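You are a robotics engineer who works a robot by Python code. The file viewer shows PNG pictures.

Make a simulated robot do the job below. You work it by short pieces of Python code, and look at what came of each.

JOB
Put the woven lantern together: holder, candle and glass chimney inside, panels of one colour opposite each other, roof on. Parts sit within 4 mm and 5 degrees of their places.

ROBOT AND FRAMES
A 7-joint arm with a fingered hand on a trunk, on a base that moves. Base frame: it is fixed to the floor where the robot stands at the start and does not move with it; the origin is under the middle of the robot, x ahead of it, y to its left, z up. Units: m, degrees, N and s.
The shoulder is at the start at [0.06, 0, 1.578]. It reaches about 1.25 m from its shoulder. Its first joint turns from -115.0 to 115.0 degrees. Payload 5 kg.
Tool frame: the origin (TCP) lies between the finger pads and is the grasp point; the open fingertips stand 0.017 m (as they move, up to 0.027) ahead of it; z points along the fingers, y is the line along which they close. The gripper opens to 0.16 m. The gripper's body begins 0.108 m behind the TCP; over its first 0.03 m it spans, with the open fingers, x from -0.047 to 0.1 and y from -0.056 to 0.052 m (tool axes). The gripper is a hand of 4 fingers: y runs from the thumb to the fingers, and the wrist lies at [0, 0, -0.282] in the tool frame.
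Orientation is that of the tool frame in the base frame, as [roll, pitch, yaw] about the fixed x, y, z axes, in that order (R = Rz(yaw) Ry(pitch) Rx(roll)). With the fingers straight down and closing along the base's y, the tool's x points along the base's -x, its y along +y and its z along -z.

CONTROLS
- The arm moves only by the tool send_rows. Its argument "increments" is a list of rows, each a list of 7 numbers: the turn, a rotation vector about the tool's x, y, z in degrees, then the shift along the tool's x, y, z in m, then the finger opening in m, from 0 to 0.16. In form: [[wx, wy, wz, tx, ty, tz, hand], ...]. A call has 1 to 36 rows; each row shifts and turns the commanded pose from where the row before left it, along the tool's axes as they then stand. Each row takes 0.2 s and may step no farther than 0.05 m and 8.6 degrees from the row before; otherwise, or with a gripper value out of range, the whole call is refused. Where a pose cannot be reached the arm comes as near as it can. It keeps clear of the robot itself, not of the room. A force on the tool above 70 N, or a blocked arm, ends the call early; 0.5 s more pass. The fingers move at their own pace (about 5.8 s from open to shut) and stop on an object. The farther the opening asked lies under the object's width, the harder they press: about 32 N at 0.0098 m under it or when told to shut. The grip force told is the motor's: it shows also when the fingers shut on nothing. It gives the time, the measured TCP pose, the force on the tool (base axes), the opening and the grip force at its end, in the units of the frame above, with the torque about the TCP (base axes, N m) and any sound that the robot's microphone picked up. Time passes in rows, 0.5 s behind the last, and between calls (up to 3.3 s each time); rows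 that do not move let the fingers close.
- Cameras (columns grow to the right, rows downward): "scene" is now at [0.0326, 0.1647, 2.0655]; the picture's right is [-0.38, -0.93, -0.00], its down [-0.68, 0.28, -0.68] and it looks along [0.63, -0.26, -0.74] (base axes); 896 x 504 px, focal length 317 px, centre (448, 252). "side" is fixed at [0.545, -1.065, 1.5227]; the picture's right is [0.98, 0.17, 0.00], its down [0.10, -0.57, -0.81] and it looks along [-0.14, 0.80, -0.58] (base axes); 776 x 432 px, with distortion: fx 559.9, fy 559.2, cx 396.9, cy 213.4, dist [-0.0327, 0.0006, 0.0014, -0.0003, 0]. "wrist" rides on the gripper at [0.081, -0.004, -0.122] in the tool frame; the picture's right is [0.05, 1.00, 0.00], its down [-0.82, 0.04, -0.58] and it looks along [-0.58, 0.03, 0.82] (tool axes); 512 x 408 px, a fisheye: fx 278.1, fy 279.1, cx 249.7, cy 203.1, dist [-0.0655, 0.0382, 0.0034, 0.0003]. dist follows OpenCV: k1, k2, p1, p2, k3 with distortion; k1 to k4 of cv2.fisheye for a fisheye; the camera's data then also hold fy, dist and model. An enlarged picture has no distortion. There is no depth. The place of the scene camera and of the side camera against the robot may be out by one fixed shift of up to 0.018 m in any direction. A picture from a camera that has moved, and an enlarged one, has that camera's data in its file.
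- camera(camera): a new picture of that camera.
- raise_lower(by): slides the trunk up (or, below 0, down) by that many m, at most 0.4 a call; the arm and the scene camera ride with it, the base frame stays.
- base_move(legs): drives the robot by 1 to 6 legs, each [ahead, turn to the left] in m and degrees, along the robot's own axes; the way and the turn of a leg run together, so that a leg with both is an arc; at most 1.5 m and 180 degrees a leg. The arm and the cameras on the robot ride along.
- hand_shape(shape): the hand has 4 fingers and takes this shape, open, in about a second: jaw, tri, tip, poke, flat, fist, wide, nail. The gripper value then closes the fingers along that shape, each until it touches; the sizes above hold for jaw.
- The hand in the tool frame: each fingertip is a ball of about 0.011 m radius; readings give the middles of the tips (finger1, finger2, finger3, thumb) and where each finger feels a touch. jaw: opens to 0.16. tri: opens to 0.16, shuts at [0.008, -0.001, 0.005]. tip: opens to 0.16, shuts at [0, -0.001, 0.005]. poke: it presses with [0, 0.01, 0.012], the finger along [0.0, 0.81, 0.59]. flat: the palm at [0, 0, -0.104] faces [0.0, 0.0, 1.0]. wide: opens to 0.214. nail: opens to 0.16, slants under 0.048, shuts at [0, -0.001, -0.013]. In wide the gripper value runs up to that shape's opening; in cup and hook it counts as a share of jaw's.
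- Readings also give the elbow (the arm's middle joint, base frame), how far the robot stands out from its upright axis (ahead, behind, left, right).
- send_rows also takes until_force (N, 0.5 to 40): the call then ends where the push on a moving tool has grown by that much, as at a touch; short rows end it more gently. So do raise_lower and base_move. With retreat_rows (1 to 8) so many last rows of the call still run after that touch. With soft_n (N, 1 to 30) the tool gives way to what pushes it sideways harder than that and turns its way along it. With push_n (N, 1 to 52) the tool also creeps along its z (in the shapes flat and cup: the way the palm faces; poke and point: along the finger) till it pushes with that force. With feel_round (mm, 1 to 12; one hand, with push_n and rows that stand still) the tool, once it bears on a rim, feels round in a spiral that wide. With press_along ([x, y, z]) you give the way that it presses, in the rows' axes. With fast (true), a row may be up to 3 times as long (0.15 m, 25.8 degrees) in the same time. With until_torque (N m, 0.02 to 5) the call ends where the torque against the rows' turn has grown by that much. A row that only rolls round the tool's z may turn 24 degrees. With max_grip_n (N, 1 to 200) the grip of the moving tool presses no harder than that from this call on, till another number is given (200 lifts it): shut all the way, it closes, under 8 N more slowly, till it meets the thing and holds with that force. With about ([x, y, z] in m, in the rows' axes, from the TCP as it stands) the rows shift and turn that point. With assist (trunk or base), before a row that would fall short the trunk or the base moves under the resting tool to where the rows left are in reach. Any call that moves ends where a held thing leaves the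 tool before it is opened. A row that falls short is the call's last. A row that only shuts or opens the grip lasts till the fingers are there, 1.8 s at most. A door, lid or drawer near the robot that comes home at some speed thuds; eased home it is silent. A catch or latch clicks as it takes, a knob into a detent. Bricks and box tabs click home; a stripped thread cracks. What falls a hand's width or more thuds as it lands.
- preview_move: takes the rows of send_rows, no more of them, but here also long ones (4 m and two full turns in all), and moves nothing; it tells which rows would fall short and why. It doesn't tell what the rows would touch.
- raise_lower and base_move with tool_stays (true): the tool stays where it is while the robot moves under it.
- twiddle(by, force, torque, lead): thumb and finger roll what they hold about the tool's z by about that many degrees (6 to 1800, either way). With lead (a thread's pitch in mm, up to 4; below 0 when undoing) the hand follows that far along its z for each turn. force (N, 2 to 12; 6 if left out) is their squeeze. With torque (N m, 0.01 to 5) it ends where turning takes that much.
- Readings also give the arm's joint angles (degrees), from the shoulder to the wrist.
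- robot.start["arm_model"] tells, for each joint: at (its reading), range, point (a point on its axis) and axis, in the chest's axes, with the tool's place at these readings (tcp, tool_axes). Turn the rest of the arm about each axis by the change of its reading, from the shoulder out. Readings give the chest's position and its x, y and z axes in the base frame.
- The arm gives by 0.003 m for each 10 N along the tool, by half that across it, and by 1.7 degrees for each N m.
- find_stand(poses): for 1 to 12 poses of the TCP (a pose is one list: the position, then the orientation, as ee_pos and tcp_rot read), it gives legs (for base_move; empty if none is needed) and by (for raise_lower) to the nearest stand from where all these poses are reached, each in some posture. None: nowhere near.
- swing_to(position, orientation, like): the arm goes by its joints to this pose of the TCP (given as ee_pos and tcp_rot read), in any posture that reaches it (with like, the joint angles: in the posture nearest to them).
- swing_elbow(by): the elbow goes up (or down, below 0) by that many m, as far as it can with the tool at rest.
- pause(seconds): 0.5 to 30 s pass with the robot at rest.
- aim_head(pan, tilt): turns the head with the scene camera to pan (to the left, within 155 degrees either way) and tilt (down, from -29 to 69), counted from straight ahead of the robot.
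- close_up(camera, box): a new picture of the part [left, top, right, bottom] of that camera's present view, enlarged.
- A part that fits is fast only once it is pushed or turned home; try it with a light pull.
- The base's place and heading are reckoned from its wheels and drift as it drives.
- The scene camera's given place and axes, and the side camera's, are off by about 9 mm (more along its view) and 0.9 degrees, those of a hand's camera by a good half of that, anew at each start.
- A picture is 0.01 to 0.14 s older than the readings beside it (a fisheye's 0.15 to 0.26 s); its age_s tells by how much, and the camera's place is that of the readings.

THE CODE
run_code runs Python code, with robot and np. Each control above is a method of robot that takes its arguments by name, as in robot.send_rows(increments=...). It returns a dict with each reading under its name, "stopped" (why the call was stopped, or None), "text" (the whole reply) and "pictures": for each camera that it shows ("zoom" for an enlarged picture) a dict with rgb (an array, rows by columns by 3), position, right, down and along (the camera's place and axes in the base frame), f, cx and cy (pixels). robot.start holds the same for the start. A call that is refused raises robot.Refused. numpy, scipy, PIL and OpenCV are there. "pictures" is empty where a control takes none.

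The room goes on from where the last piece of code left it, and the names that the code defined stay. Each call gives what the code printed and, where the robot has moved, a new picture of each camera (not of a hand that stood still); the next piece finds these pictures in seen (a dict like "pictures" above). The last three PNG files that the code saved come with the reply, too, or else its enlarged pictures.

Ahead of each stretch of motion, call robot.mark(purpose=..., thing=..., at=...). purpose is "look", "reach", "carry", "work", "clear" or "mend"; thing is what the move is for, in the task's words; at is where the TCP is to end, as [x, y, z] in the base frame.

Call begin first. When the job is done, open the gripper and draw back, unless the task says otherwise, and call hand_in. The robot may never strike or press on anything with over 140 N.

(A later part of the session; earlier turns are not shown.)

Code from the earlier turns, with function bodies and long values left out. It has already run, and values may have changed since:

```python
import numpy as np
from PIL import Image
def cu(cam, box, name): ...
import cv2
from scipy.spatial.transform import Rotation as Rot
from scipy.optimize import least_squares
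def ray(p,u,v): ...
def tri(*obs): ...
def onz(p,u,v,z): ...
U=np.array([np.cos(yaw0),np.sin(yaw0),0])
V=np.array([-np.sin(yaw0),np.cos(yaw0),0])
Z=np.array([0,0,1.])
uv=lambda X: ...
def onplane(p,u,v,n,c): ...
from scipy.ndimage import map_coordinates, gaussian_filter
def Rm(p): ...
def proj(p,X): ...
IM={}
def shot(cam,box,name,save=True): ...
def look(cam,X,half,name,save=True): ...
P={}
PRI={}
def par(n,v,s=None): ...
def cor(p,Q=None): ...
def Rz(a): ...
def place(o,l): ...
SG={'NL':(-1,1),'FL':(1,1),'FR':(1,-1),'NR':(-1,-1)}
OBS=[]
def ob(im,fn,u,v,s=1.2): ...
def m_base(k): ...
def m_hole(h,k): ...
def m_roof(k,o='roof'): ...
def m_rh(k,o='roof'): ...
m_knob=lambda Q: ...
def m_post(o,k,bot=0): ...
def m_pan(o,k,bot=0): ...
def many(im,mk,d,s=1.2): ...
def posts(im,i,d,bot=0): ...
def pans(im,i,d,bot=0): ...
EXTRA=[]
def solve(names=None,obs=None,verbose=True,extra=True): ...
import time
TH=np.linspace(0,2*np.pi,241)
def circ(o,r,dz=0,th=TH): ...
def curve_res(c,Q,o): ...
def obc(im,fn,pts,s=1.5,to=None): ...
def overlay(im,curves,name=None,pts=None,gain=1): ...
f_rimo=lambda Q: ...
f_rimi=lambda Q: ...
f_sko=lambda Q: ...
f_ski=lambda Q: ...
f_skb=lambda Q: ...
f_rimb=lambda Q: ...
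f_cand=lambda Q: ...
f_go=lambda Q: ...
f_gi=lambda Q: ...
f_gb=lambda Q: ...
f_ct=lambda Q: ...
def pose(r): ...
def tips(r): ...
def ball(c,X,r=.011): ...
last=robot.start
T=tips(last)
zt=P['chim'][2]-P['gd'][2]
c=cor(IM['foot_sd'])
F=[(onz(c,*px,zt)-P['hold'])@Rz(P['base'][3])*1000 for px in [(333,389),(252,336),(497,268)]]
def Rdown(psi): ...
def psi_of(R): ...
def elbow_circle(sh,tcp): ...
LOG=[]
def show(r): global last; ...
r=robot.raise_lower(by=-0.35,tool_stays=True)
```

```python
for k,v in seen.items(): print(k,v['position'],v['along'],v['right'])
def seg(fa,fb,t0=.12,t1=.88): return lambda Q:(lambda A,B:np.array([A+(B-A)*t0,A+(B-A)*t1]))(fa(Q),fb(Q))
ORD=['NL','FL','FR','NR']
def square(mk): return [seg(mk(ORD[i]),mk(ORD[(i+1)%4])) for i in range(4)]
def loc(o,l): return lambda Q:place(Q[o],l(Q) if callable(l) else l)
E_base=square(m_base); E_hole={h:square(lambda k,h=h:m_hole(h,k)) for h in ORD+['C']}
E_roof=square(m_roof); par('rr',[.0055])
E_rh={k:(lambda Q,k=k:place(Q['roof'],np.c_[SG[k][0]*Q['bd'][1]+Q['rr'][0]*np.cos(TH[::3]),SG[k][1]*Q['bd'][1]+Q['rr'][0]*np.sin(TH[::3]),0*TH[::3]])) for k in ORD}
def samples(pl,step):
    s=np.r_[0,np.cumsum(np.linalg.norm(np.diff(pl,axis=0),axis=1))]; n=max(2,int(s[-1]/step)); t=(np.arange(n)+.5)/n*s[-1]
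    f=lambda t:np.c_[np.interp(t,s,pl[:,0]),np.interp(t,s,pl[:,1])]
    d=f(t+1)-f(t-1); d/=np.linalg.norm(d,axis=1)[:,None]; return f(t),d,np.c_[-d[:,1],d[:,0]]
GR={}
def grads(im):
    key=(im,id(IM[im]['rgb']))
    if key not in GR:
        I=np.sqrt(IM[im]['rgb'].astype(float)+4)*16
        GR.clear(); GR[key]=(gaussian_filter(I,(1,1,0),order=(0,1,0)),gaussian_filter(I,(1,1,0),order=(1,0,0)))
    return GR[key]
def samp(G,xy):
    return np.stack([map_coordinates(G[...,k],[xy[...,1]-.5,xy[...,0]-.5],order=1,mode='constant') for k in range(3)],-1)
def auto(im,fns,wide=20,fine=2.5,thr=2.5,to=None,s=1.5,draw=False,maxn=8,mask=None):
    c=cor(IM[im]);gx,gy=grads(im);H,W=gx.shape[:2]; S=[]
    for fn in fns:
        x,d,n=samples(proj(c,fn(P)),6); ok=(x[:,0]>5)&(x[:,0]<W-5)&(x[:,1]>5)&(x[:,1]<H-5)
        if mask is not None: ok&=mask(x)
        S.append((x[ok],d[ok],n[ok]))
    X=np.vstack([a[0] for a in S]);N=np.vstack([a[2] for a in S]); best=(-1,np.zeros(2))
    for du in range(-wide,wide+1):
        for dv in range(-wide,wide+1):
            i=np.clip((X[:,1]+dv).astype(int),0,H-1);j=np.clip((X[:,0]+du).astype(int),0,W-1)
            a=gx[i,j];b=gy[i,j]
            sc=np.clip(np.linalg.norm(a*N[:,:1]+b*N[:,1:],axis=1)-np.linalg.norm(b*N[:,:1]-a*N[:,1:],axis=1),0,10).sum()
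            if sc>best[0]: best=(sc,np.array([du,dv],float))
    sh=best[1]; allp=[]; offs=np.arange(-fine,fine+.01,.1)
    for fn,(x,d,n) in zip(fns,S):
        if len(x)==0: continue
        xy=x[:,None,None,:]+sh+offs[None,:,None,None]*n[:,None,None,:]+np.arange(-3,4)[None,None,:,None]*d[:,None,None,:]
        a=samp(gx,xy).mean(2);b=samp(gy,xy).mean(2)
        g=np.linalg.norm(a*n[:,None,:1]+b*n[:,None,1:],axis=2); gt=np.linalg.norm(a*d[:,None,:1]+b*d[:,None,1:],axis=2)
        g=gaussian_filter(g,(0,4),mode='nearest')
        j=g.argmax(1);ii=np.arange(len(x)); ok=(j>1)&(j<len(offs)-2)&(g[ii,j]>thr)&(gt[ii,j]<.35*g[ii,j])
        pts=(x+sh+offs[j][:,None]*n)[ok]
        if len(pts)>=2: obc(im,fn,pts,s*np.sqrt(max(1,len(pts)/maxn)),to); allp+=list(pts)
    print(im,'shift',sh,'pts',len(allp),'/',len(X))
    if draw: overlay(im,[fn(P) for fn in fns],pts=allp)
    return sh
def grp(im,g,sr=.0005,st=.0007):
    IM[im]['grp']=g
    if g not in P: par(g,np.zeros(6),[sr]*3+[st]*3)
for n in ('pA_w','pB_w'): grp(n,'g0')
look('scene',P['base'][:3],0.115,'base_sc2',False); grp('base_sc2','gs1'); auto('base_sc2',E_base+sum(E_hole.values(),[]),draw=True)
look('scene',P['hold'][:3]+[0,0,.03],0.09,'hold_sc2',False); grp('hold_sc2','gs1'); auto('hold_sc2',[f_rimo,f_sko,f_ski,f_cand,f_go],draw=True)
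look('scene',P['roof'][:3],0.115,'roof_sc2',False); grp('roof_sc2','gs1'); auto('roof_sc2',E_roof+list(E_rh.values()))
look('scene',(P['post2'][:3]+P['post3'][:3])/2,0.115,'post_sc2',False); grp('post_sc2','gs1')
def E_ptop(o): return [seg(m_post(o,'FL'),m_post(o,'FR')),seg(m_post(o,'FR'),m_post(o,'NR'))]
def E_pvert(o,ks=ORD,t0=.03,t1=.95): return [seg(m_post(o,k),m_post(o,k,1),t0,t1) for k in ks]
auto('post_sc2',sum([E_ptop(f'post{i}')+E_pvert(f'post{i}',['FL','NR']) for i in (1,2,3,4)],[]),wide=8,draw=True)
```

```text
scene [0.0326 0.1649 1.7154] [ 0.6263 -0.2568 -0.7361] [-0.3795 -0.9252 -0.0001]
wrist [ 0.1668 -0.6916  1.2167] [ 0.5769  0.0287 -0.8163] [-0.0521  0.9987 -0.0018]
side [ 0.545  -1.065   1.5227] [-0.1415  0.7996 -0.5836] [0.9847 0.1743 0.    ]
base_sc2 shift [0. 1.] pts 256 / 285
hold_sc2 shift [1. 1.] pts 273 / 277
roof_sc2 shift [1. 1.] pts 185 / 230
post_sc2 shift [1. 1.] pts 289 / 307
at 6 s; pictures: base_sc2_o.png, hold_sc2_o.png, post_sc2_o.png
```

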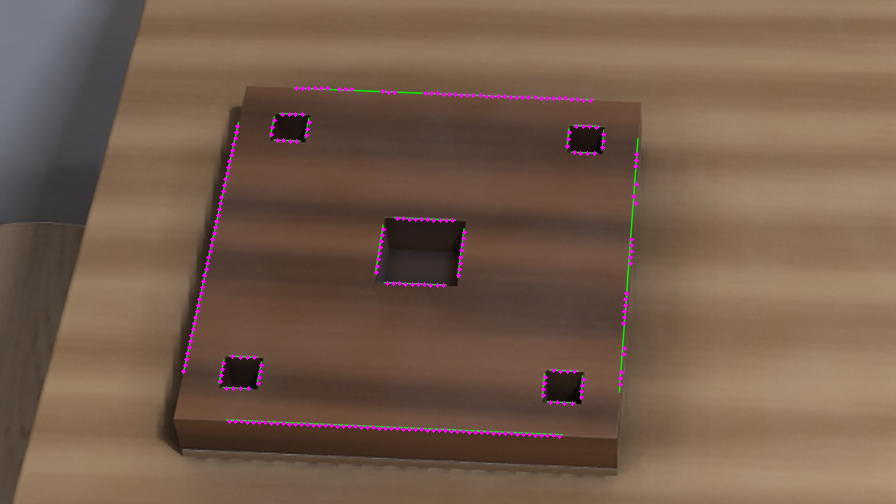

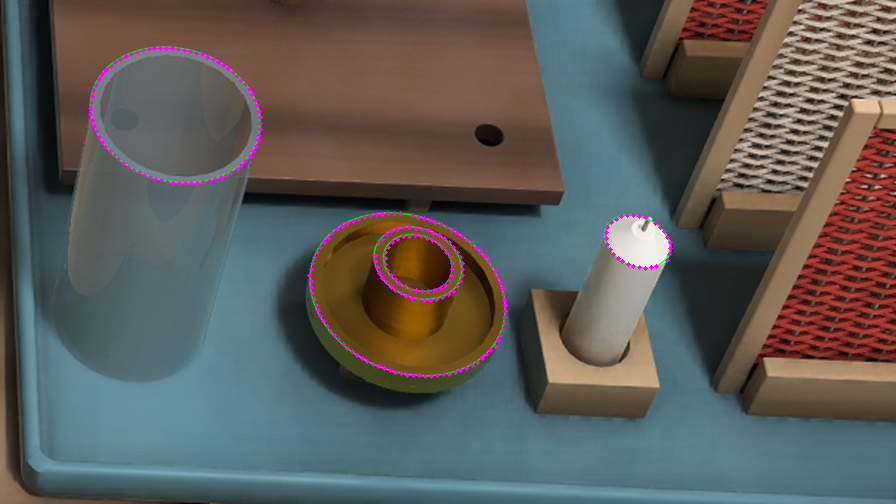

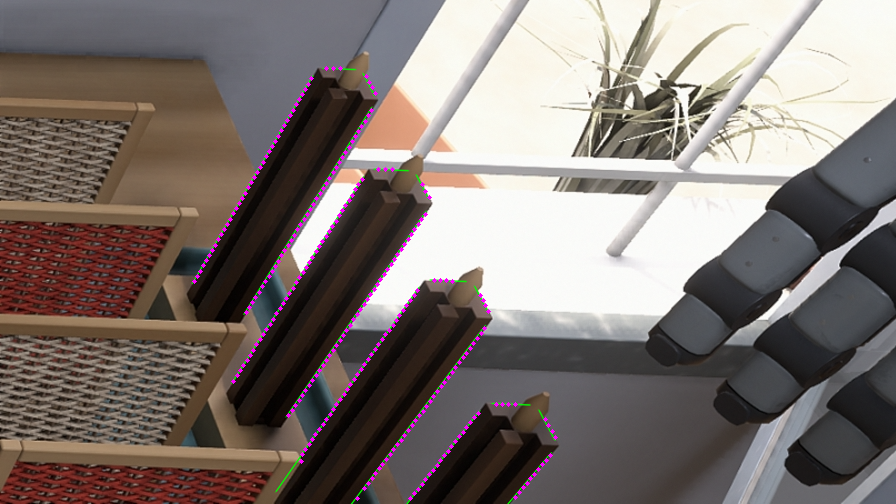

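```python
PRI['g0']=(np.zeros(6),np.array([.0025]*3+[.0008]*3))
def wgrp(im,g): grp(im,g,.0025,.0008)
shot('wrist',[265,170,350,255],'pA_w2',False); shot('wrist',[205,240,285,320],'pB_w2',False)
for a,b in (('pA_w','pA_w2'),('pB_w','pB_w2')):
    wgrp(b,'g1')
    sh=cv2.phaseCorrelate(IM[a]['rgb'].mean(2),IM[b]['rgb'].mean(2),cv2.createHanningWindow((512,512),cv2.CV_64F));print(sh,IM[a]['f'])
    for o in list(OBS):
        if o[0]==a: ob(b,o[1],*(o[2]+sh[0]),o[3])
t=time.time();solve(verbose=False);print(time.time()-t)
for n in ('c_scene','c_side','c_wrist','base','hold','cand','chim','post1','g0','g1','gs1','rr'): print(n,P[n])
CMD={'p':np.array([.248,-.6873,1.095]),'R':Rdown(180),'o':.16}
def rounded(pts,rad):
    pts=[np.array(p,float) for p in pts]; out=[pts[0]]
    rad=np.broadcast_to(rad,(max(len(pts)-2,0),))
    for i in range(1,len(pts)-1):
        a,b,c=pts[i-1:i+2];la=np.linalg.norm(b-a);lb=np.linalg.norm(c-b)
        A=b+(a-b)/la*min(rad[i-1],la*(1 if i==1 else .5));C=b+(c-b)/lb*min(rad[i-1],lb*(1 if i==len(pts)-2 else .5))
        for t in np.linspace(0,1,15): out.append((1-t)**2*A+2*t*(1-t)*b+t*t*C)
    out.append(pts[-1]); return np.array(out)
def ease(t,a=.25):
    t=np.clip(t,0,1); v=1/(1-a)
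    return np.where(t<a,v*t*t/(2*a),np.where(t>1-a,1-v*(1-t)**2/(2*a),v*(t-a/2)))
def plan(pts,R1=None,o=None,step=.04,rad=.06,turn=(0,1),oat=0,rstep=8.0,nmin=2,a=.25):
    pl=rounded([CMD['p']]+list(pts),rad); s=np.r_[0,np.cumsum(np.linalg.norm(np.diff(pl,axis=0),axis=1))]+np.arange(len(pl))*1e-12
    R0=CMD['R']; R1=R0 if R1 is None else R1; o=CMD['o'] if o is None else o
    Rs=[R0]+(list(R1) if isinstance(R1,list) else [R1])
    def Rat(f):
        x=f*(len(Rs)-1);i=min(int(x),len(Rs)-2); return Rs[i]@Rot.from_rotvec(Rot.from_matrix(Rs[i].T@Rs[i+1]).as_rotvec()*(x-i)).as_matrix()
    for n in range(nmin,80):
        rows=[];p=CMD['p'];R=R0;poses=[]
        for k in range(1,n+1):
            f=float(ease(k/n,a)); q=np.array([np.interp(f*s[-1],s,pl[:,j]) for j in range(3)]); Rq=Rat(float(ease((f-turn[0])/(turn[1]-turn[0]),.1 if turn!=(0,1) else 1e-6)))
            rows.append([*np.degrees(Rot.from_matrix(R.T@Rq).as_rotvec()),*(R.T@(q-p)),o if f>=oat else CMD['o']]);p,R=q,Rq;poses.append((q,Rq))
        A=np.array(rows)
        if np.linalg.norm(A[:,:3],axis=1).max()<=rstep and np.linalg.norm(A[:,3:6],axis=1).max()<=step: break
    return [[float(x) for x in r] for r in rows],poses
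def run(rp,still=0,**kw):
    rows,poses=rp; rows=rows+[[0,0,0,0,0,0,rows[-1][6]]]*still
    for i in range(0,len(rows),36):
        r=robot.send_rows(increments=rows[i:i+36],**kw)
        if r['stopped']: break
    CMD['o']=rows[-1][6]
    if r['stopped']: CMD['p'],CMD['R']=pose(r)
    else: CMD['p'],CMD['R']=poses[-1]
    show(r); print(' rows',len(rows),'read-cmd mm',((pose(r)[0]-CMD['p'])*1000).round(1)); return r
def go(pts,R1=None,o=None,still=0,send={},**kw): return run(plan(pts,R1,o,**kw),still,**send)
H=P['hold']
rp=plan([[H[0],H[1],1.09],[H[0],H[1],1.0]],Rdown(72),.055,rad=.09)
print(len(rp[0]));print(robot.preview_move(increments=rp[0])['text'])
```

```text
((-0.18119708126397427, 1.0614721041793018), 0.7940484683680393) 1545.7
((-0.11628690429910193, 1.5821388806590733), 0.9848178166142688) 1586.9
14.854058265686035
c_scene [ 0.0027  0.0118  0.0035 -0.0009  0.0054  0.0095]
c_side [0.0058 0.0003 0.001  0.0011 0.0054 0.0079]
c_wrist [-0.0055  0.0025  0.0022  0.0053  0.0016 -0.0058]
base [ 0.698  -0.0016  0.8282 -0.4484]
hold [ 0.4513 -0.3106  0.842 ]
cand [ 0.4154 -0.3702  0.8896]
chim [ 0.5003 -0.2279  0.9316]
post1 [ 0.304  -0.6012  1.0002 -0.44    0.0003 -0.0003]
g0 [-0.0003 -0.0015  0.0006 -0.      0.0001  0.0002]
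g1 [ 0.0029 -0.     -0.0006  0.0002  0.0009  0.0004]
gs1 [ 0.0001 -0.0001 -0.0001  0.0001 -0.     -0.    ]
rr [0.0052]
19
every row is in reach
fingertips at the last pose, as now bent (base frame): [[0.546, -0.309, 0.995], [0.537, -0.338, 0.995], [0.528, -0.366, 0.995], [0.364, -0.282, 0.997]]
at 6 s; pictures: scene, wrist, side, 058_zoom.png, 059_zoom.png
```

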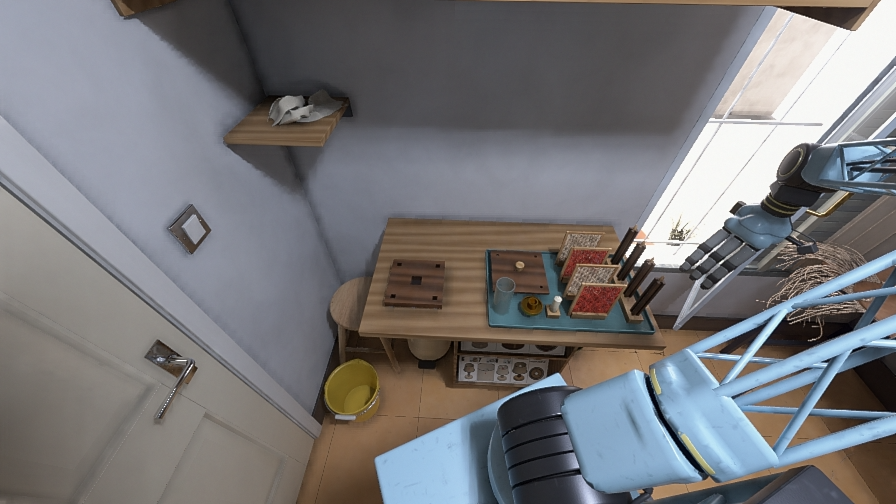

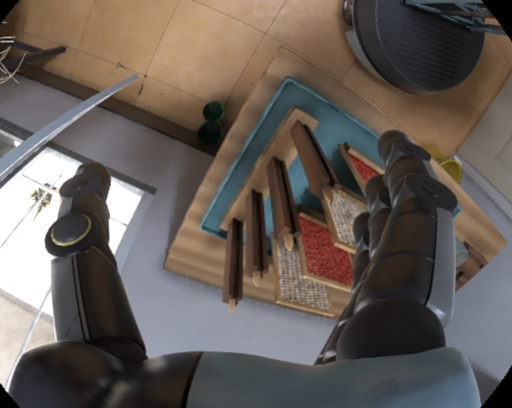

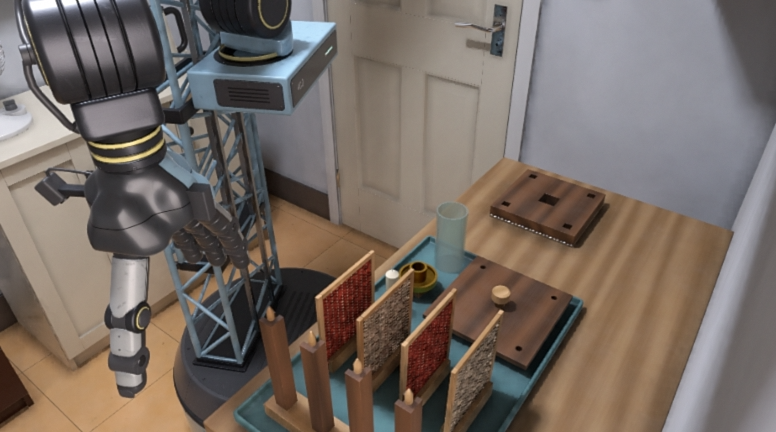

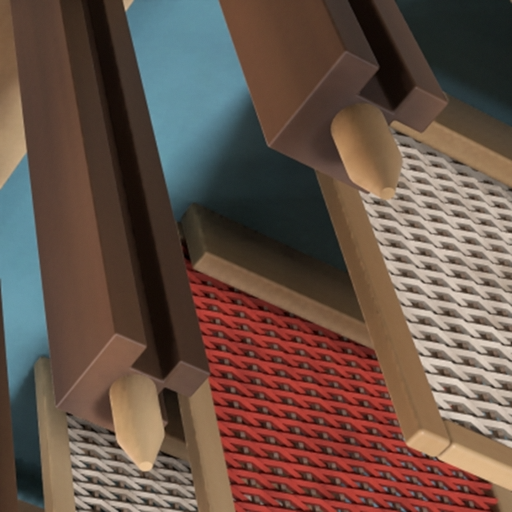

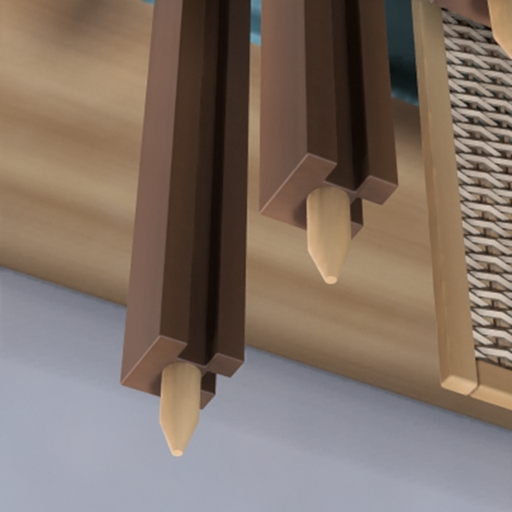

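```python
robot.mark(purpose='reach',thing='holder',at=[float(H[0]),float(H[1]),0.868])
r=run(rp)
print(r['text'])
```

```text
stopped: None
 t 10.2 pos [ 0.4515 -0.3105  1.0007] psi 71.90 lean [-0.29  0.09] F [-0.1, -0.5, -0.2] T [0.02, 0.0, 0.03] open 0.0544 grip 0.0
 tips [[0.0296, 0.0377, 0.0072], [0.0005, 0.0383, 0.007], [-0.0305, 0.0379, 0.0077], [0.0006, -0.0403, 0.0037]] q [51.9, 24.7, 15.6, 127.5, -13.4, 29.5, -7.9] elbow uvz [ 0.279 -0.075  1.662]
  joints allow a turn about the tool's z of : [250.0, -210.0]
 rows 19 read-cmd mm [0.2 0.1 0.7]
time: 10.2
ee_pos: [0.4515, -0.3105, 1.0007]
tcp_rot: [-179.7, 0.0, 71.9]
contact_force: [-0.1, -0.5, -0.2]
wrist_torque: [0.02, 0.0, 0.03]
opening: 0.0544
grip_force: 0.0
shape: jaw
fingertips: [[0.0296, 0.0377, 0.0072], [0.0005, 0.0383, 0.007], [-0.0305, 0.0379, 0.0077], [0.0006, -0.0403, 0.0037]]
joint angles: [51.9, 24.7, 15.6, 127.5, -13.4, 29.5, -7.9]
elbow: [0.2206, -0.1867, 1.6616]
joints allow a turn about the tool's z of: [250.0, -210.0]
trunk travel left (down, up): [-0.583, 0.407]
robot x, y, heading: [-0.0027, -0.0002, 0.0]
stands out: [0.542, 0.31, 0.35, 0.377]
chest position: [0.0004, -0.0006, 1.2271]
chest axes: [[1.0, 0.0001, -0.0001], [-0.0001, 1.0, 0.0001], [0.0001, -0.0001, 1.0]]
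head pan, tilt: [-22.3, 47.4]
at 10 s; pictures: scene, wrist, side
```

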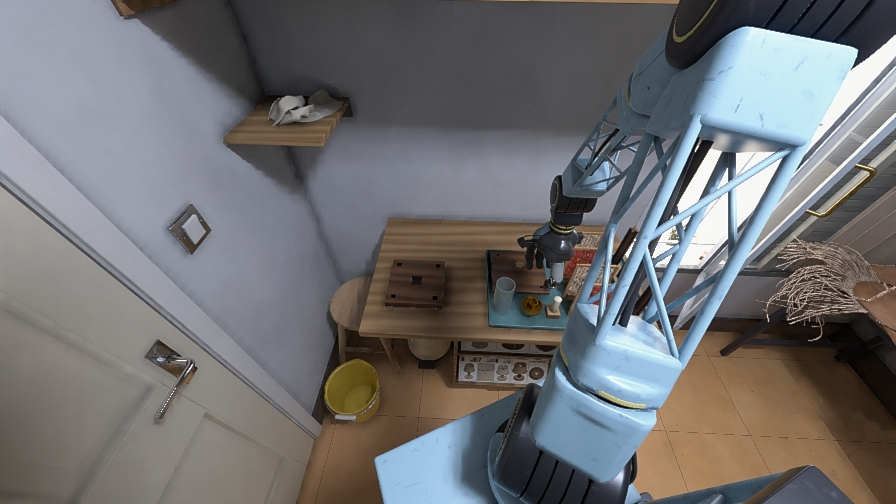

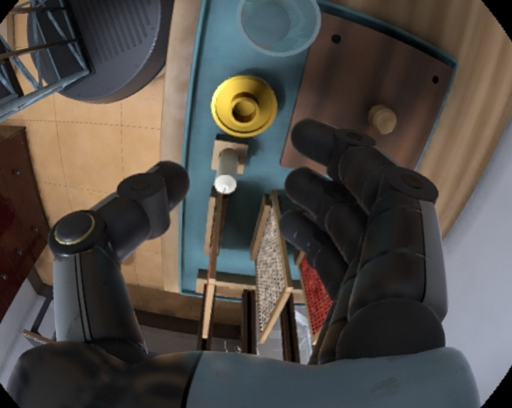

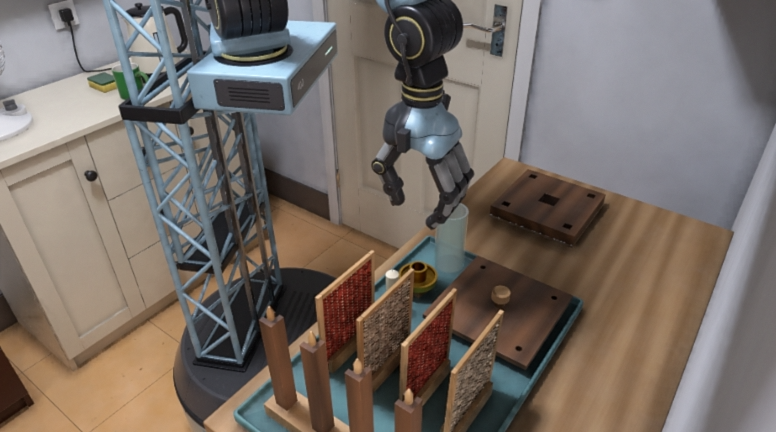

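```python
look('wrist',P['hold']+[-.008,-.015,.02],0.075,'h_w1',False); wgrp('h_w1','g2'); auto('h_w1',[f_rimo,f_sko,f_ski,f_cand],draw=True,fine=4)
look('wrist',P['roof'][:3]+V*.05,0.13,'r_w1',False); wgrp('r_w1','g2'); auto('r_w1',[E_roof[0],E_roof[3],E_rh['NL'],E_rh['FL']],draw=False,fine=3)
look('wrist',P['chim'],0.04,'c_w1',False); wgrp('c_w1','g2'); auto('c_w1',[f_go,f_gi],draw=True,fine=4)
look('wrist',P['pan1'][:3]+U*.03-V*.02,0.06,'p_w1',False); wgrp('p_w1','g2'); overlay('p_w1',[np.array([m_pan(o,k)(P) for k in ORD+['NL']]) for o in ('pan1','pan2')])
```

```text
h_w1 shift [-2. -9.] pts 211 / 225
r_w1 shift [ 0. -4.] pts 51 / 57
c_w1 shift [ -2. -17.] pts 199 / 334
at 10 s; pictures: h_w1_o.png, c_w1_o.png, p_w1_o.png
```

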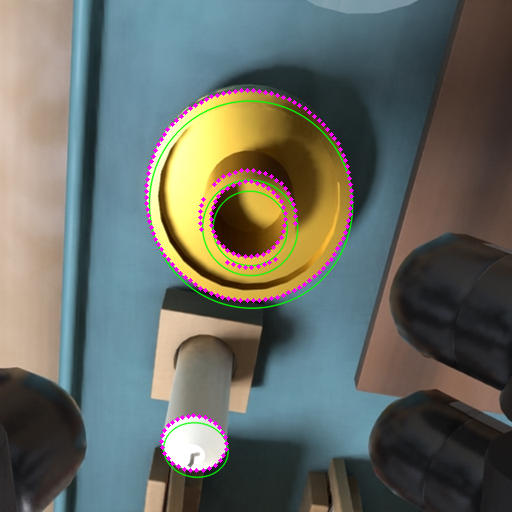

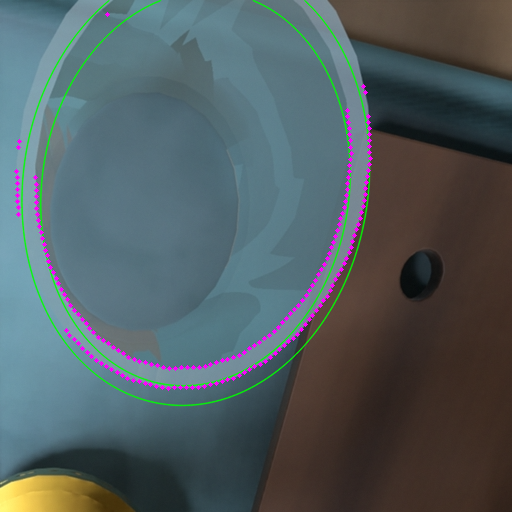

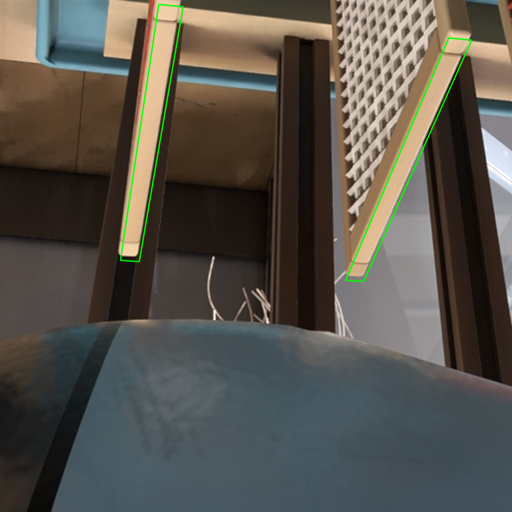

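```python
class Trk(dict):
    def __getitem__(s,k): s.used.add(k); return dict.__getitem__(s,k)
def solve(names=None,obs=None,verbose=True,extra=True,ex=()):
    names=names or list(P); obs=OBS if obs is None else obs
    idx=np.cumsum([0]+[len(P[n]) for n in names]); blocks={}
    def mk(im):
        os_=[o for o in obs if o[0]==im]; pts=[o for o in os_ if len(o)==4]; cs=[o for o in os_ if len(o)==5]
        def f(Q):
            c=cor(IM[im],Q); rr=[]
            if pts: rr.append(((proj(c,[o[1](Q) for o in pts])-np.array([o[2] for o in pts]))/np.array([o[3] for o in pts])[:,None]).ravel())
            for o in cs: rr.append(o[4](c,Q,o)/o[3])
            return np.concatenate(rr)
        return f
    for im in sorted(set(o[0] for o in obs)): blocks[im]=mk(im)
    nim=list(blocks)
    for n in names:
        if n in PRI: blocks['_p'+n]=lambda Q,n=n:(Q[n]-PRI[n][0])/PRI[n][1]
    for i,f in enumerate((EXTRA if extra else [])+list(ex)): blocks[f'_e{i}']=lambda Q,f=f:np.atleast_1d(f(Q))
    dep={};sl={};m=0
    for k,f in blocks.items():
        T_=Trk(P);T_.used=set();n_=len(f(T_));dep[k]=T_.used;sl[k]=slice(m,m+n_);m+=n_
    def unpack(x):
        Q=dict(P)
        for i,n in enumerate(names): Q[n]=x[idx[i]:idx[i+1]]
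        return Q
    def res(x):
        Q=unpack(x); return np.concatenate([f(Q) for f in blocks.values()])
    def jac(x):
        r0=res(x);J=np.zeros((m,len(x)))
        for i,n in enumerate(names):
            ks=[k for k in blocks if n in dep[k]]
            for j in range(idx[i],idx[i+1]):
                y=x.copy();y[j]+=1e-7;Q=unpack(y)
                for k in ks: J[sl[k],j]=(blocks[k](Q)-r0[sl[k]])/1e-7
        return J
    s=least_squares(res,np.concatenate([P[n] for n in names]),jac,x_scale=.001,loss='soft_l1',f_scale=1.5,max_nfev=25,ftol=1e-6)
    Q=unpack(s.x)
    for n in names: P[n]=Q[n].copy()
    sd=np.sqrt(np.diag(np.linalg.pinv(s.jac.T@s.jac)))
    if verbose:
        print({k:round(float(np.sqrt(np.mean(s.fun[sl[k]]**2))),2) for k in nim})
        for i,n in enumerate(names):
            if verbose is True or n in verbose: print(n,P[n],'+-',sd[idx[i]:idx[i+1]])
def drop(*ims): OBS[:]=[o for o in OBS if o[0] not in ims]
def m_pend(o,s): return lambda Q:place(Q[o],[0,s*Q['nd'][1],0])
for o,s_,px in [('pan1',1,(168,5)),('pan1',-1,(129,256)),('pan2',1,(457,37)),('pan2',-1,(355,277))]: ob('p_w1',m_pend(o,s_),*px,2.5)
drop('c_w1','t_sd'); ob('t_sd',lambda Q,X=T[3].copy():X,368,238,14)
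solve(verbose=False)
drop('h_w1','r_w1')
auto('h_w1',[f_rimo,f_sko,f_ski,f_cand],wide=3); auto('r_w1',[E_roof[0],E_roof[3],E_rh['NL'],E_rh['FL']],wide=3); auto('c_w1',[f_go,f_gi,E_rh['NL']],wide=4,draw=True,fine=3)
solve(verbose=['c_scene','c_side','c_wrist','base','bd','hold','hd','cand','chim','post1','g0','g1','g2'])
```

```text
h_w1 shift [0. 0.] pts 213 / 228
r_w1 shift [0. 0.] pts 50 / 57
c_w1 shift [0. 0.] pts 314 / 337
{'base_sc': 0.37, 'base_sc2': 0.15, 'base_sd': 0.47, 'c_w1': 0.1, 'chim_sd': 0.3, 'f_sc': 0.18, 'f_sd': 0.42, 'f_w': 0.51, 'h_w1': 0.07, 'hold_sc': 0.39, 'hold_sc2': 0.07, 'hold_sd': 0.37, 'pA_w': 0.36, 'pA_w2': 0.39, 'pB_w': 0.34, 'pB_w2': 0.34, 'p_sd': 0.63, 'p_w1': 0.66, 'panA_sc': 0.33, 'panB_sc': 0.47, 'pan_sd': 0.48, 'post_sc2': 0.15, 'r_w1': 0.31, 'roof_sc': 0.5, 'roof_sc2': 0.12, 't_sd': 1.23, 't_w': 0.68, 'z4': 0.47, 'z5': 0.59, 'z6': 0.33, 'z9': 0.46}
c_scene [ 0.0028  0.0091  0.0008 -0.0001  0.0065  0.0063] +- [0.001  0.0021 0.0022 0.0023 0.0018 0.0025]
c_side [ 0.0059 -0.0026 -0.0014  0.0035  0.0051  0.0075] +- [0.0012 0.0024 0.0018 0.0017 0.0011 0.0016]
c_wrist [-0.0086  0.0036  0.0004  0.0052  0.0013 -0.0049] +- [0.0024 0.0031 0.0027 0.001  0.0008 0.0009]
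base [ 0.6968  0.0011  0.8278 -0.4447] +- [0.0018 0.0016 0.0012 0.0029]
bd [0.0948 0.07   0.0082 0.0185] +- [0.0002 0.0001 0.0001 0.0001]
post1 [ 0.3044 -0.601   1.     -0.4366  0.0005 -0.0002] +- [0.0005 0.0006 0.0007 0.0078 0.002  0.0021]
hold [ 0.4508 -0.3093  0.8416] +- [0.0009 0.0008 0.0009]
hd [ 0.0349  0.031   0.0155  0.012   0.0191 -0.0065 -0.0114] +- [0.0001 0.0002 0.0001 0.0001 0.0002 0.0005 0.0005]
cand [ 0.4151 -0.3691  0.8891] +- [0.0008 0.0007 0.0009]
chim [ 0.4996 -0.2263  0.9312] +- [0.0011 0.001  0.0009]
g0 [-0.0001 -0.0011  0.0009 -0.0001  0.0001  0.0002] +- [0.0021 0.002  0.0017 0.0006 0.0007 0.0007]
g1 [ 0.0032  0.0003 -0.0004  0.0002  0.001   0.0004] +- [0.0028 0.0019 0.0017 0.0006 0.0008 0.0007]
g2 [-0.0011  0.0007 -0.     -0.0002 -0.0004 -0.0003] +- [0.0021 0.0021 0.0018 0.0007 0.0008 0.0007]
at 10 s; pictures: c_w1_o.png
```

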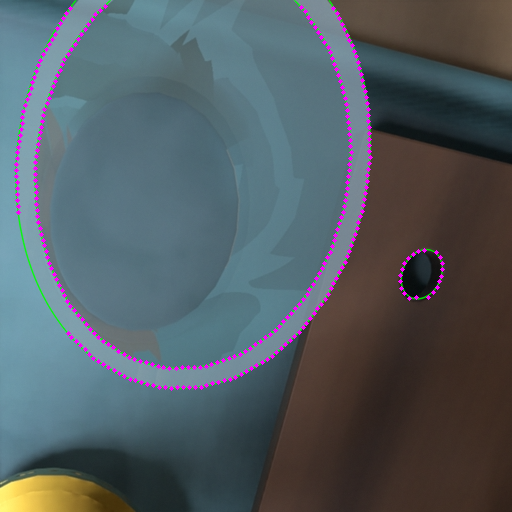

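```python
def Rt(psi,a,b=0): return Rdown(psi)@Rot.from_euler('y',b,degrees=True).as_matrix()@Rot.from_euler('x',-a,degrees=True).as_matrix()
MID=np.array([0,-.001,.0053])
R=Rt(72,3.6); tgt=P['hold']+[0,0,P['hd'][4]-.0048]-R@MID
r=go([tgt+[0,0,.06],tgt],R,.05,step=.025,turn=(0,.6))
look('wrist',P['hold']+[0,0,.015],0.06,'h_w2',False); wgrp('h_w2','g3'); c=cor(IM['h_w2']); overlay('h_w2',[f(P) for f in (f_rimo,f_sko,f_ski,f_cand)]+[ball(c,t) for t in tips(last)])
look('side',P['hold']+[0,0,.015],0.06,'h_s2',False); c=cor(IM['h_s2']); overlay('h_s2',[ball(c,t) for t in tips(last)])
look('scene',P['hold']+[0,0,.015],0.06,'h_c2',False); grp('h_c2','gs1');c=cor(IM['h_c2']); overlay('h_c2',[ball(c,t) for t in tips(last)])
```

```text
stopped: None
 t 12.2 pos [ 0.4521 -0.3094  0.8631] psi 71.90 lean [ 3.07 -1.21] F [-0.3, -1.7, 7.9] T [0.08, 0.31, 0.06] open 0.0508 grip 0.1
 tips [[0.03, 0.036, 0.0054], [0.0004, 0.0361, 0.0058], [-0.0306, 0.0372, 0.0059], [-0.0001, -0.0373, 0.0025]] q [44.1, 39.4, 6.0, 129.2, -18.4, 8.9, -3.4] elbow uvz [ 0.385 -0.087  1.586]
  touch : [None, None, None, [-0.0014, -0.0415, 0.0168]]
  joints allow a turn about the tool's z of : [260.0, -220.0]
 rows 8 read-cmd mm [0.7 0.1 1.9]
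at 12 s; pictures: scene, wrist, side, h_w2_o.png, h_s2_o.png, h_c2_o.png
```

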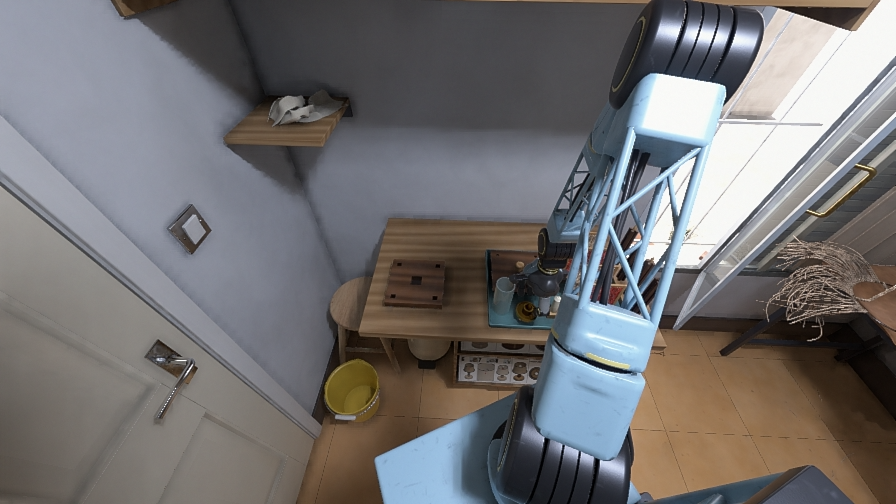

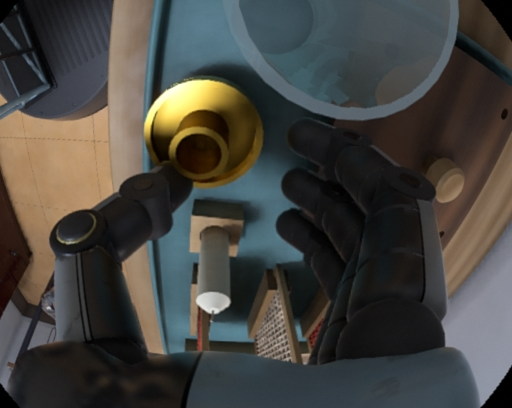

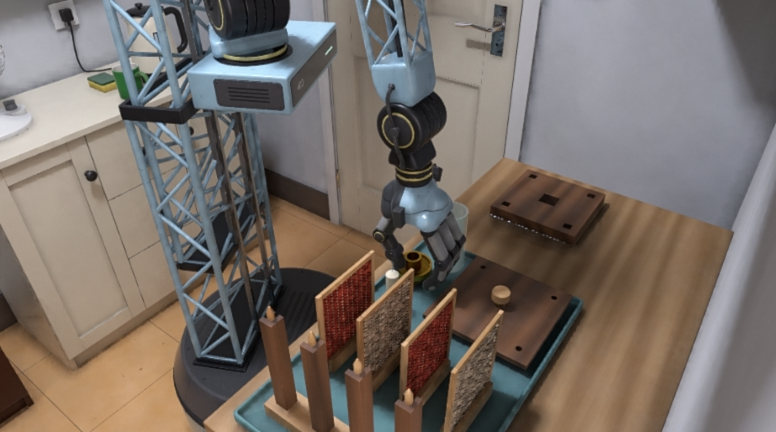

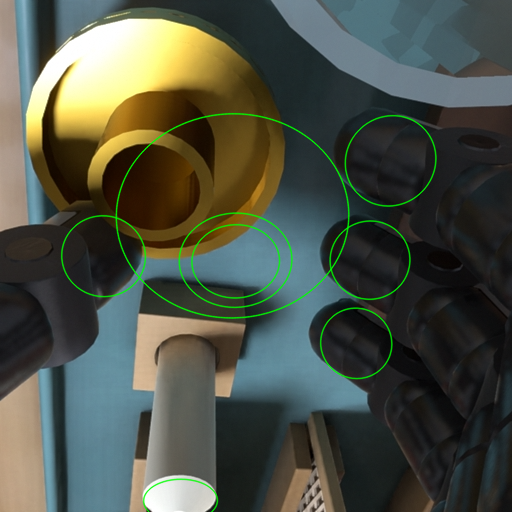

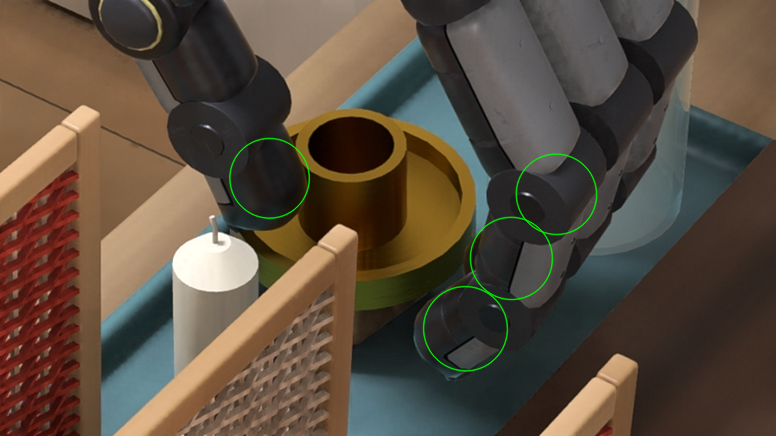

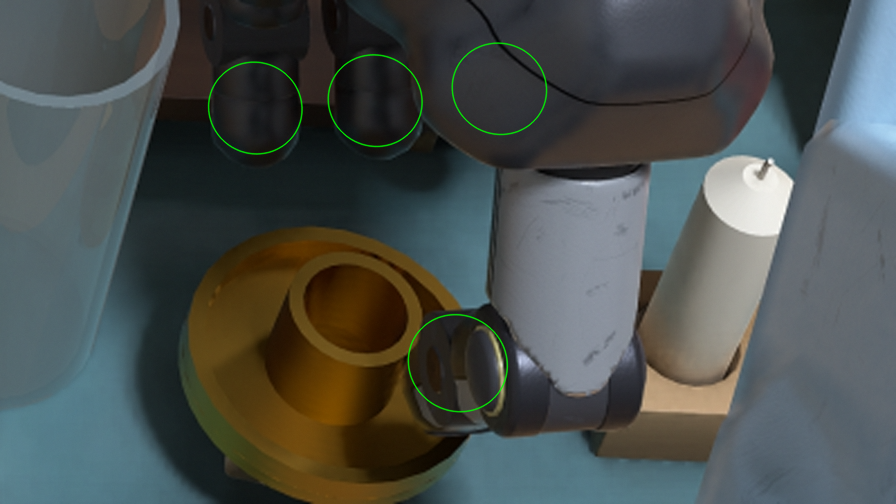

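```python
def holder_fns(o): return dict(rimo=lambda Q:circ(Q[o],Q['hd'][0]),rimi=lambda Q:circ(Q[o],Q['hd'][1]),sko=lambda Q:circ(Q[o],Q['hd'][2],Q['hd'][4]),ski=lambda Q:circ(Q[o],Q['hd'][3],Q['hd'][4]),rimb=lambda Q:circ(Q[o],Q['hd'][0],Q['hd'][6]))
X,e=tri((cor(IM['h_w2']),151,190),(cor(IM['h_s2']),351,145),(cor(IM['h_c2']),355,309));print(X,e)
par('hold2',[*(X-[0,0,.019]),0,0,0],[1,1,1,1e-4,.2,.2]); hf=holder_fns('hold2')
for it in range(2):
    L=[]
    for im in ('h_w2','h_s2','h_c2'): auto(im,[hf['rimo'],hf['sko'],hf['ski']],wide=3,fine=5 if it==0 else 2.5,to=L,draw=(it==1))
    auto('h_w2',[f_go,f_gi,f_cand],wide=8,fine=3,to=L)
    solve(['hold2','g3'],L,extra=False)
print(uv(P['hold2'][:3]-P['hold']))
```

```text
[ 0.437  -0.2824  0.8609] [0.5, 0.2, 0.4]
h_w2 shift [-1. -3.] pts 218 / 240
h_s2 shift [1. 1.] pts 136 / 193
h_c2 shift [ 1. -2.] pts 233 / 260
h_w2 shift [ 1. -8.] pts 48 / 100
{'h_c2': 0.14, 'h_s2': 0.43, 'h_w2': 0.21}
hold2 [ 0.4376 -0.2825  0.8419  0.      0.0242 -0.0206] +- [0.0001 0.0001 0.0001 0.0001 0.005  0.0054]
g3 [-0.0004 -0.002  -0.0009  0.0001 -0.0012  0.0002] +- [0.0018 0.0021 0.0017 0.0002 0.0002 0.0004]
h_w2 shift [0. 0.] pts 214 / 240
h_s2 shift [1. 0.] pts 148 / 194
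h_c2 shift [0. 0.] pts 234 / 259
h_w2 shift [-1. -1.] pts 98 / 98
{'h_c2': 0.1, 'h_s2': 0.15, 'h_w2': 0.14}
hold2 [ 0.4377 -0.2823  0.842   0.      0.0341 -0.0265] +- [0.0001 0.0001 0.0001 0.0001 0.0047 0.0053]
g3 [ 0.0007 -0.0025 -0.0023  0.0001 -0.0013  0.0007] +- [0.0016 0.0022 0.0016 0.0002 0.0002 0.0003]
[-0.0234  0.0188  0.0005]
at 12 s; pictures: h_w2_o.png, h_s2_o.png, h_c2_o.png
```

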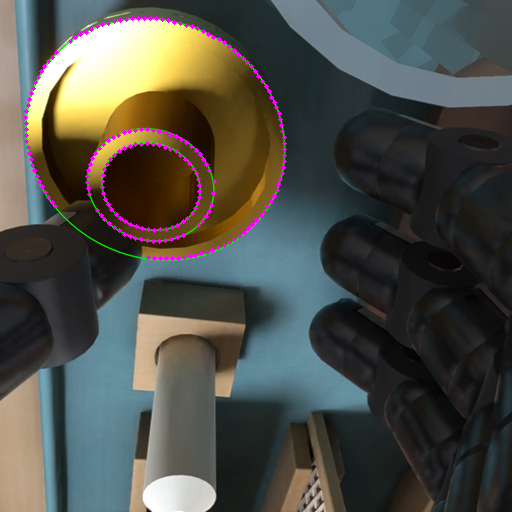

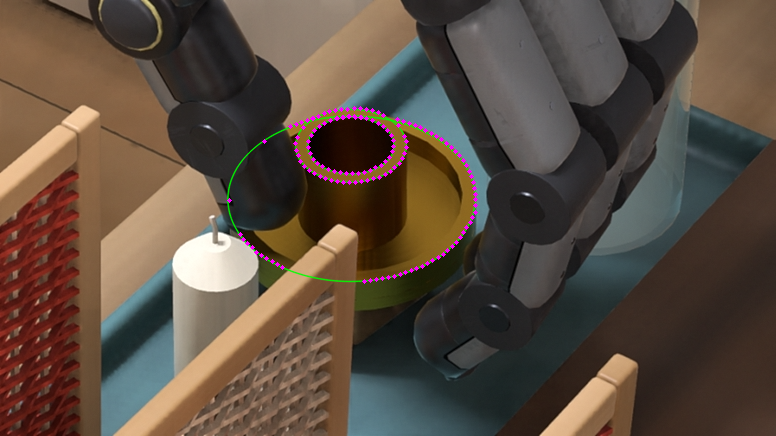

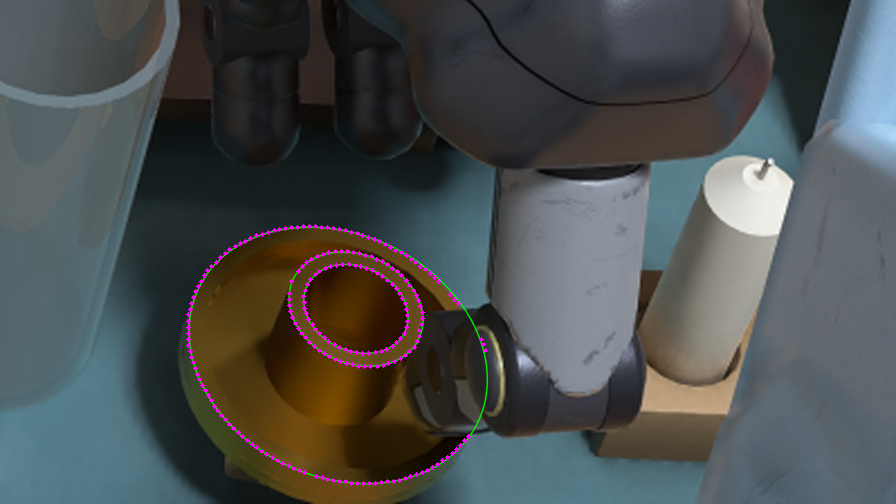

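```python
print({k:v['age_s'] for k,v in r['pictures'].items()})
Image.fromarray(np.hstack([np.asarray(LOG[-2]['pictures']['wrist']['rgb']),np.asarray(r['pictures']['wrist']['rgb']),np.asarray(robot.camera(camera='wrist')['pictures']['wrist']['rgb'])]).astype(np.uint8)).save('cmp.png')
print(r['text'])
sv=dict(CMD); CMD.update(p=np.array([H[0],H[1],1.0]),R=Rdown(72),o=.055)
print(np.array(plan([tgt+[0,0,.06],tgt],R,.05,step=.025,turn=(0,.6))[0])); CMD.update(sv)
look('side',P['hold2'][:3]-[0,0,.025],0.03,'foot_sd2',False); overlay('foot_sd2',[],gain=3)
look('scene',P['hold2'][:3]-[0,0,.025],0.05,'foot_sc2',False); grp('foot_sc2','gs1'); overlay('foot_sc2',[],gain=2)
```

```text
{}
Traceback (most recent call last):
  File "code25", line 3, in <module>
    Image.fromarray(np.hstack([np.asarray(LOG[-2]['pictures']['wrist']['rgb']),np.asarray(r['pictures']['wrist']['rgb']),np.asarray(robot.camera(camera='wrist')['pictures']['wrist']['rgb'])]).astype(np.uint8)).save('cmp.png')
                                          ~~~~~~~~~~~~~~~~~~~^^^^^^^^^
KeyError: 'wrist'
at 12 s; pictures: none, as the robot has not moved
```

```python
print(r['text'])
sv=dict(CMD); CMD.update(p=np.array([H[0],H[1],1.0]),R=Rdown(72),o=.055)
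print(np.array(plan([tgt+[0,0,.06],tgt],R,.05,step=.025,turn=(0,.6))[0])); CMD.update(sv)
look('side',P['hold2'][:3]-[0,0,.025],0.03,'foot_sd2',False); overlay('foot_sd2',[],gain=3)
look('scene',P['hold2'][:3]-[0,0,.025],0.05,'foot_sc2',False); grp('foot_sc2','gs1'); overlay('foot_sc2',[],gain=2)
```

```text
time: 12.2
ee_pos: [0.4521, -0.3094, 0.8631]
tcp_rot: [176.7, 0.2, 71.9]
contact_force: [-0.3, -1.7, 7.9]
wrist_torque: [0.08, 0.31, 0.06]
opening: 0.0508
grip_force: 0.1
shape: jaw
fingertips: [[0.03, 0.036, 0.0054], [0.0004, 0.0361, 0.0058], [-0.0306, 0.0372, 0.0059], [-0.0001, -0.0373, 0.0025]]
touch: [-, -, -, [-0.0014, -0.0415, 0.0168]]
joint angles: [44.1, 39.4, 6.0, 129.2, -18.4, 8.9, -3.4]
elbow: [0.3115, -0.2424, 1.5859]
joints allow a turn about the tool's z of: [260.0, -220.0]
trunk travel left (down, up): [-0.583, 0.407]
robot x, y, heading: [-0.0027, -0.0002, 0.0]
stands out: [0.539, 0.31, 0.35, 0.374]
chest position: [0.0002, -0.0006, 1.2273]
chest axes: [[1.0, -0.0001, 0.0001], [0.0001, 1.0, 0.0001], [-0.0001, -0.0001, 1.0]]
head pan, tilt: [-22.3, 47.4]
[[-0.0965  0.      0.      0.0001 -0.      0.0058  0.05  ]
 [-0.8147 -0.     -0.      0.0002 -0.0001  0.0174  0.05  ]
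 [-1.1111  0.      0.      0.0003 -0.0004  0.0231  0.05  ]
 [-1.1111  0.      0.      0.0002 -0.0008  0.0231  0.05  ]
 [-0.4667 -0.     -0.      0.0002 -0.0013  0.0231  0.05  ]
 [ 0.      0.      0.      0.0001 -0.0015  0.0231  0.05  ]
 [ 0.      0.      0.      0.     -0.0011  0.0173  0.05  ]
 [ 0.      0.      0.      0.     -0.0004  0.0058  0.05  ]]
at 12 s; pictures: foot_sd2_o.png, foot_sc2_o.png
```

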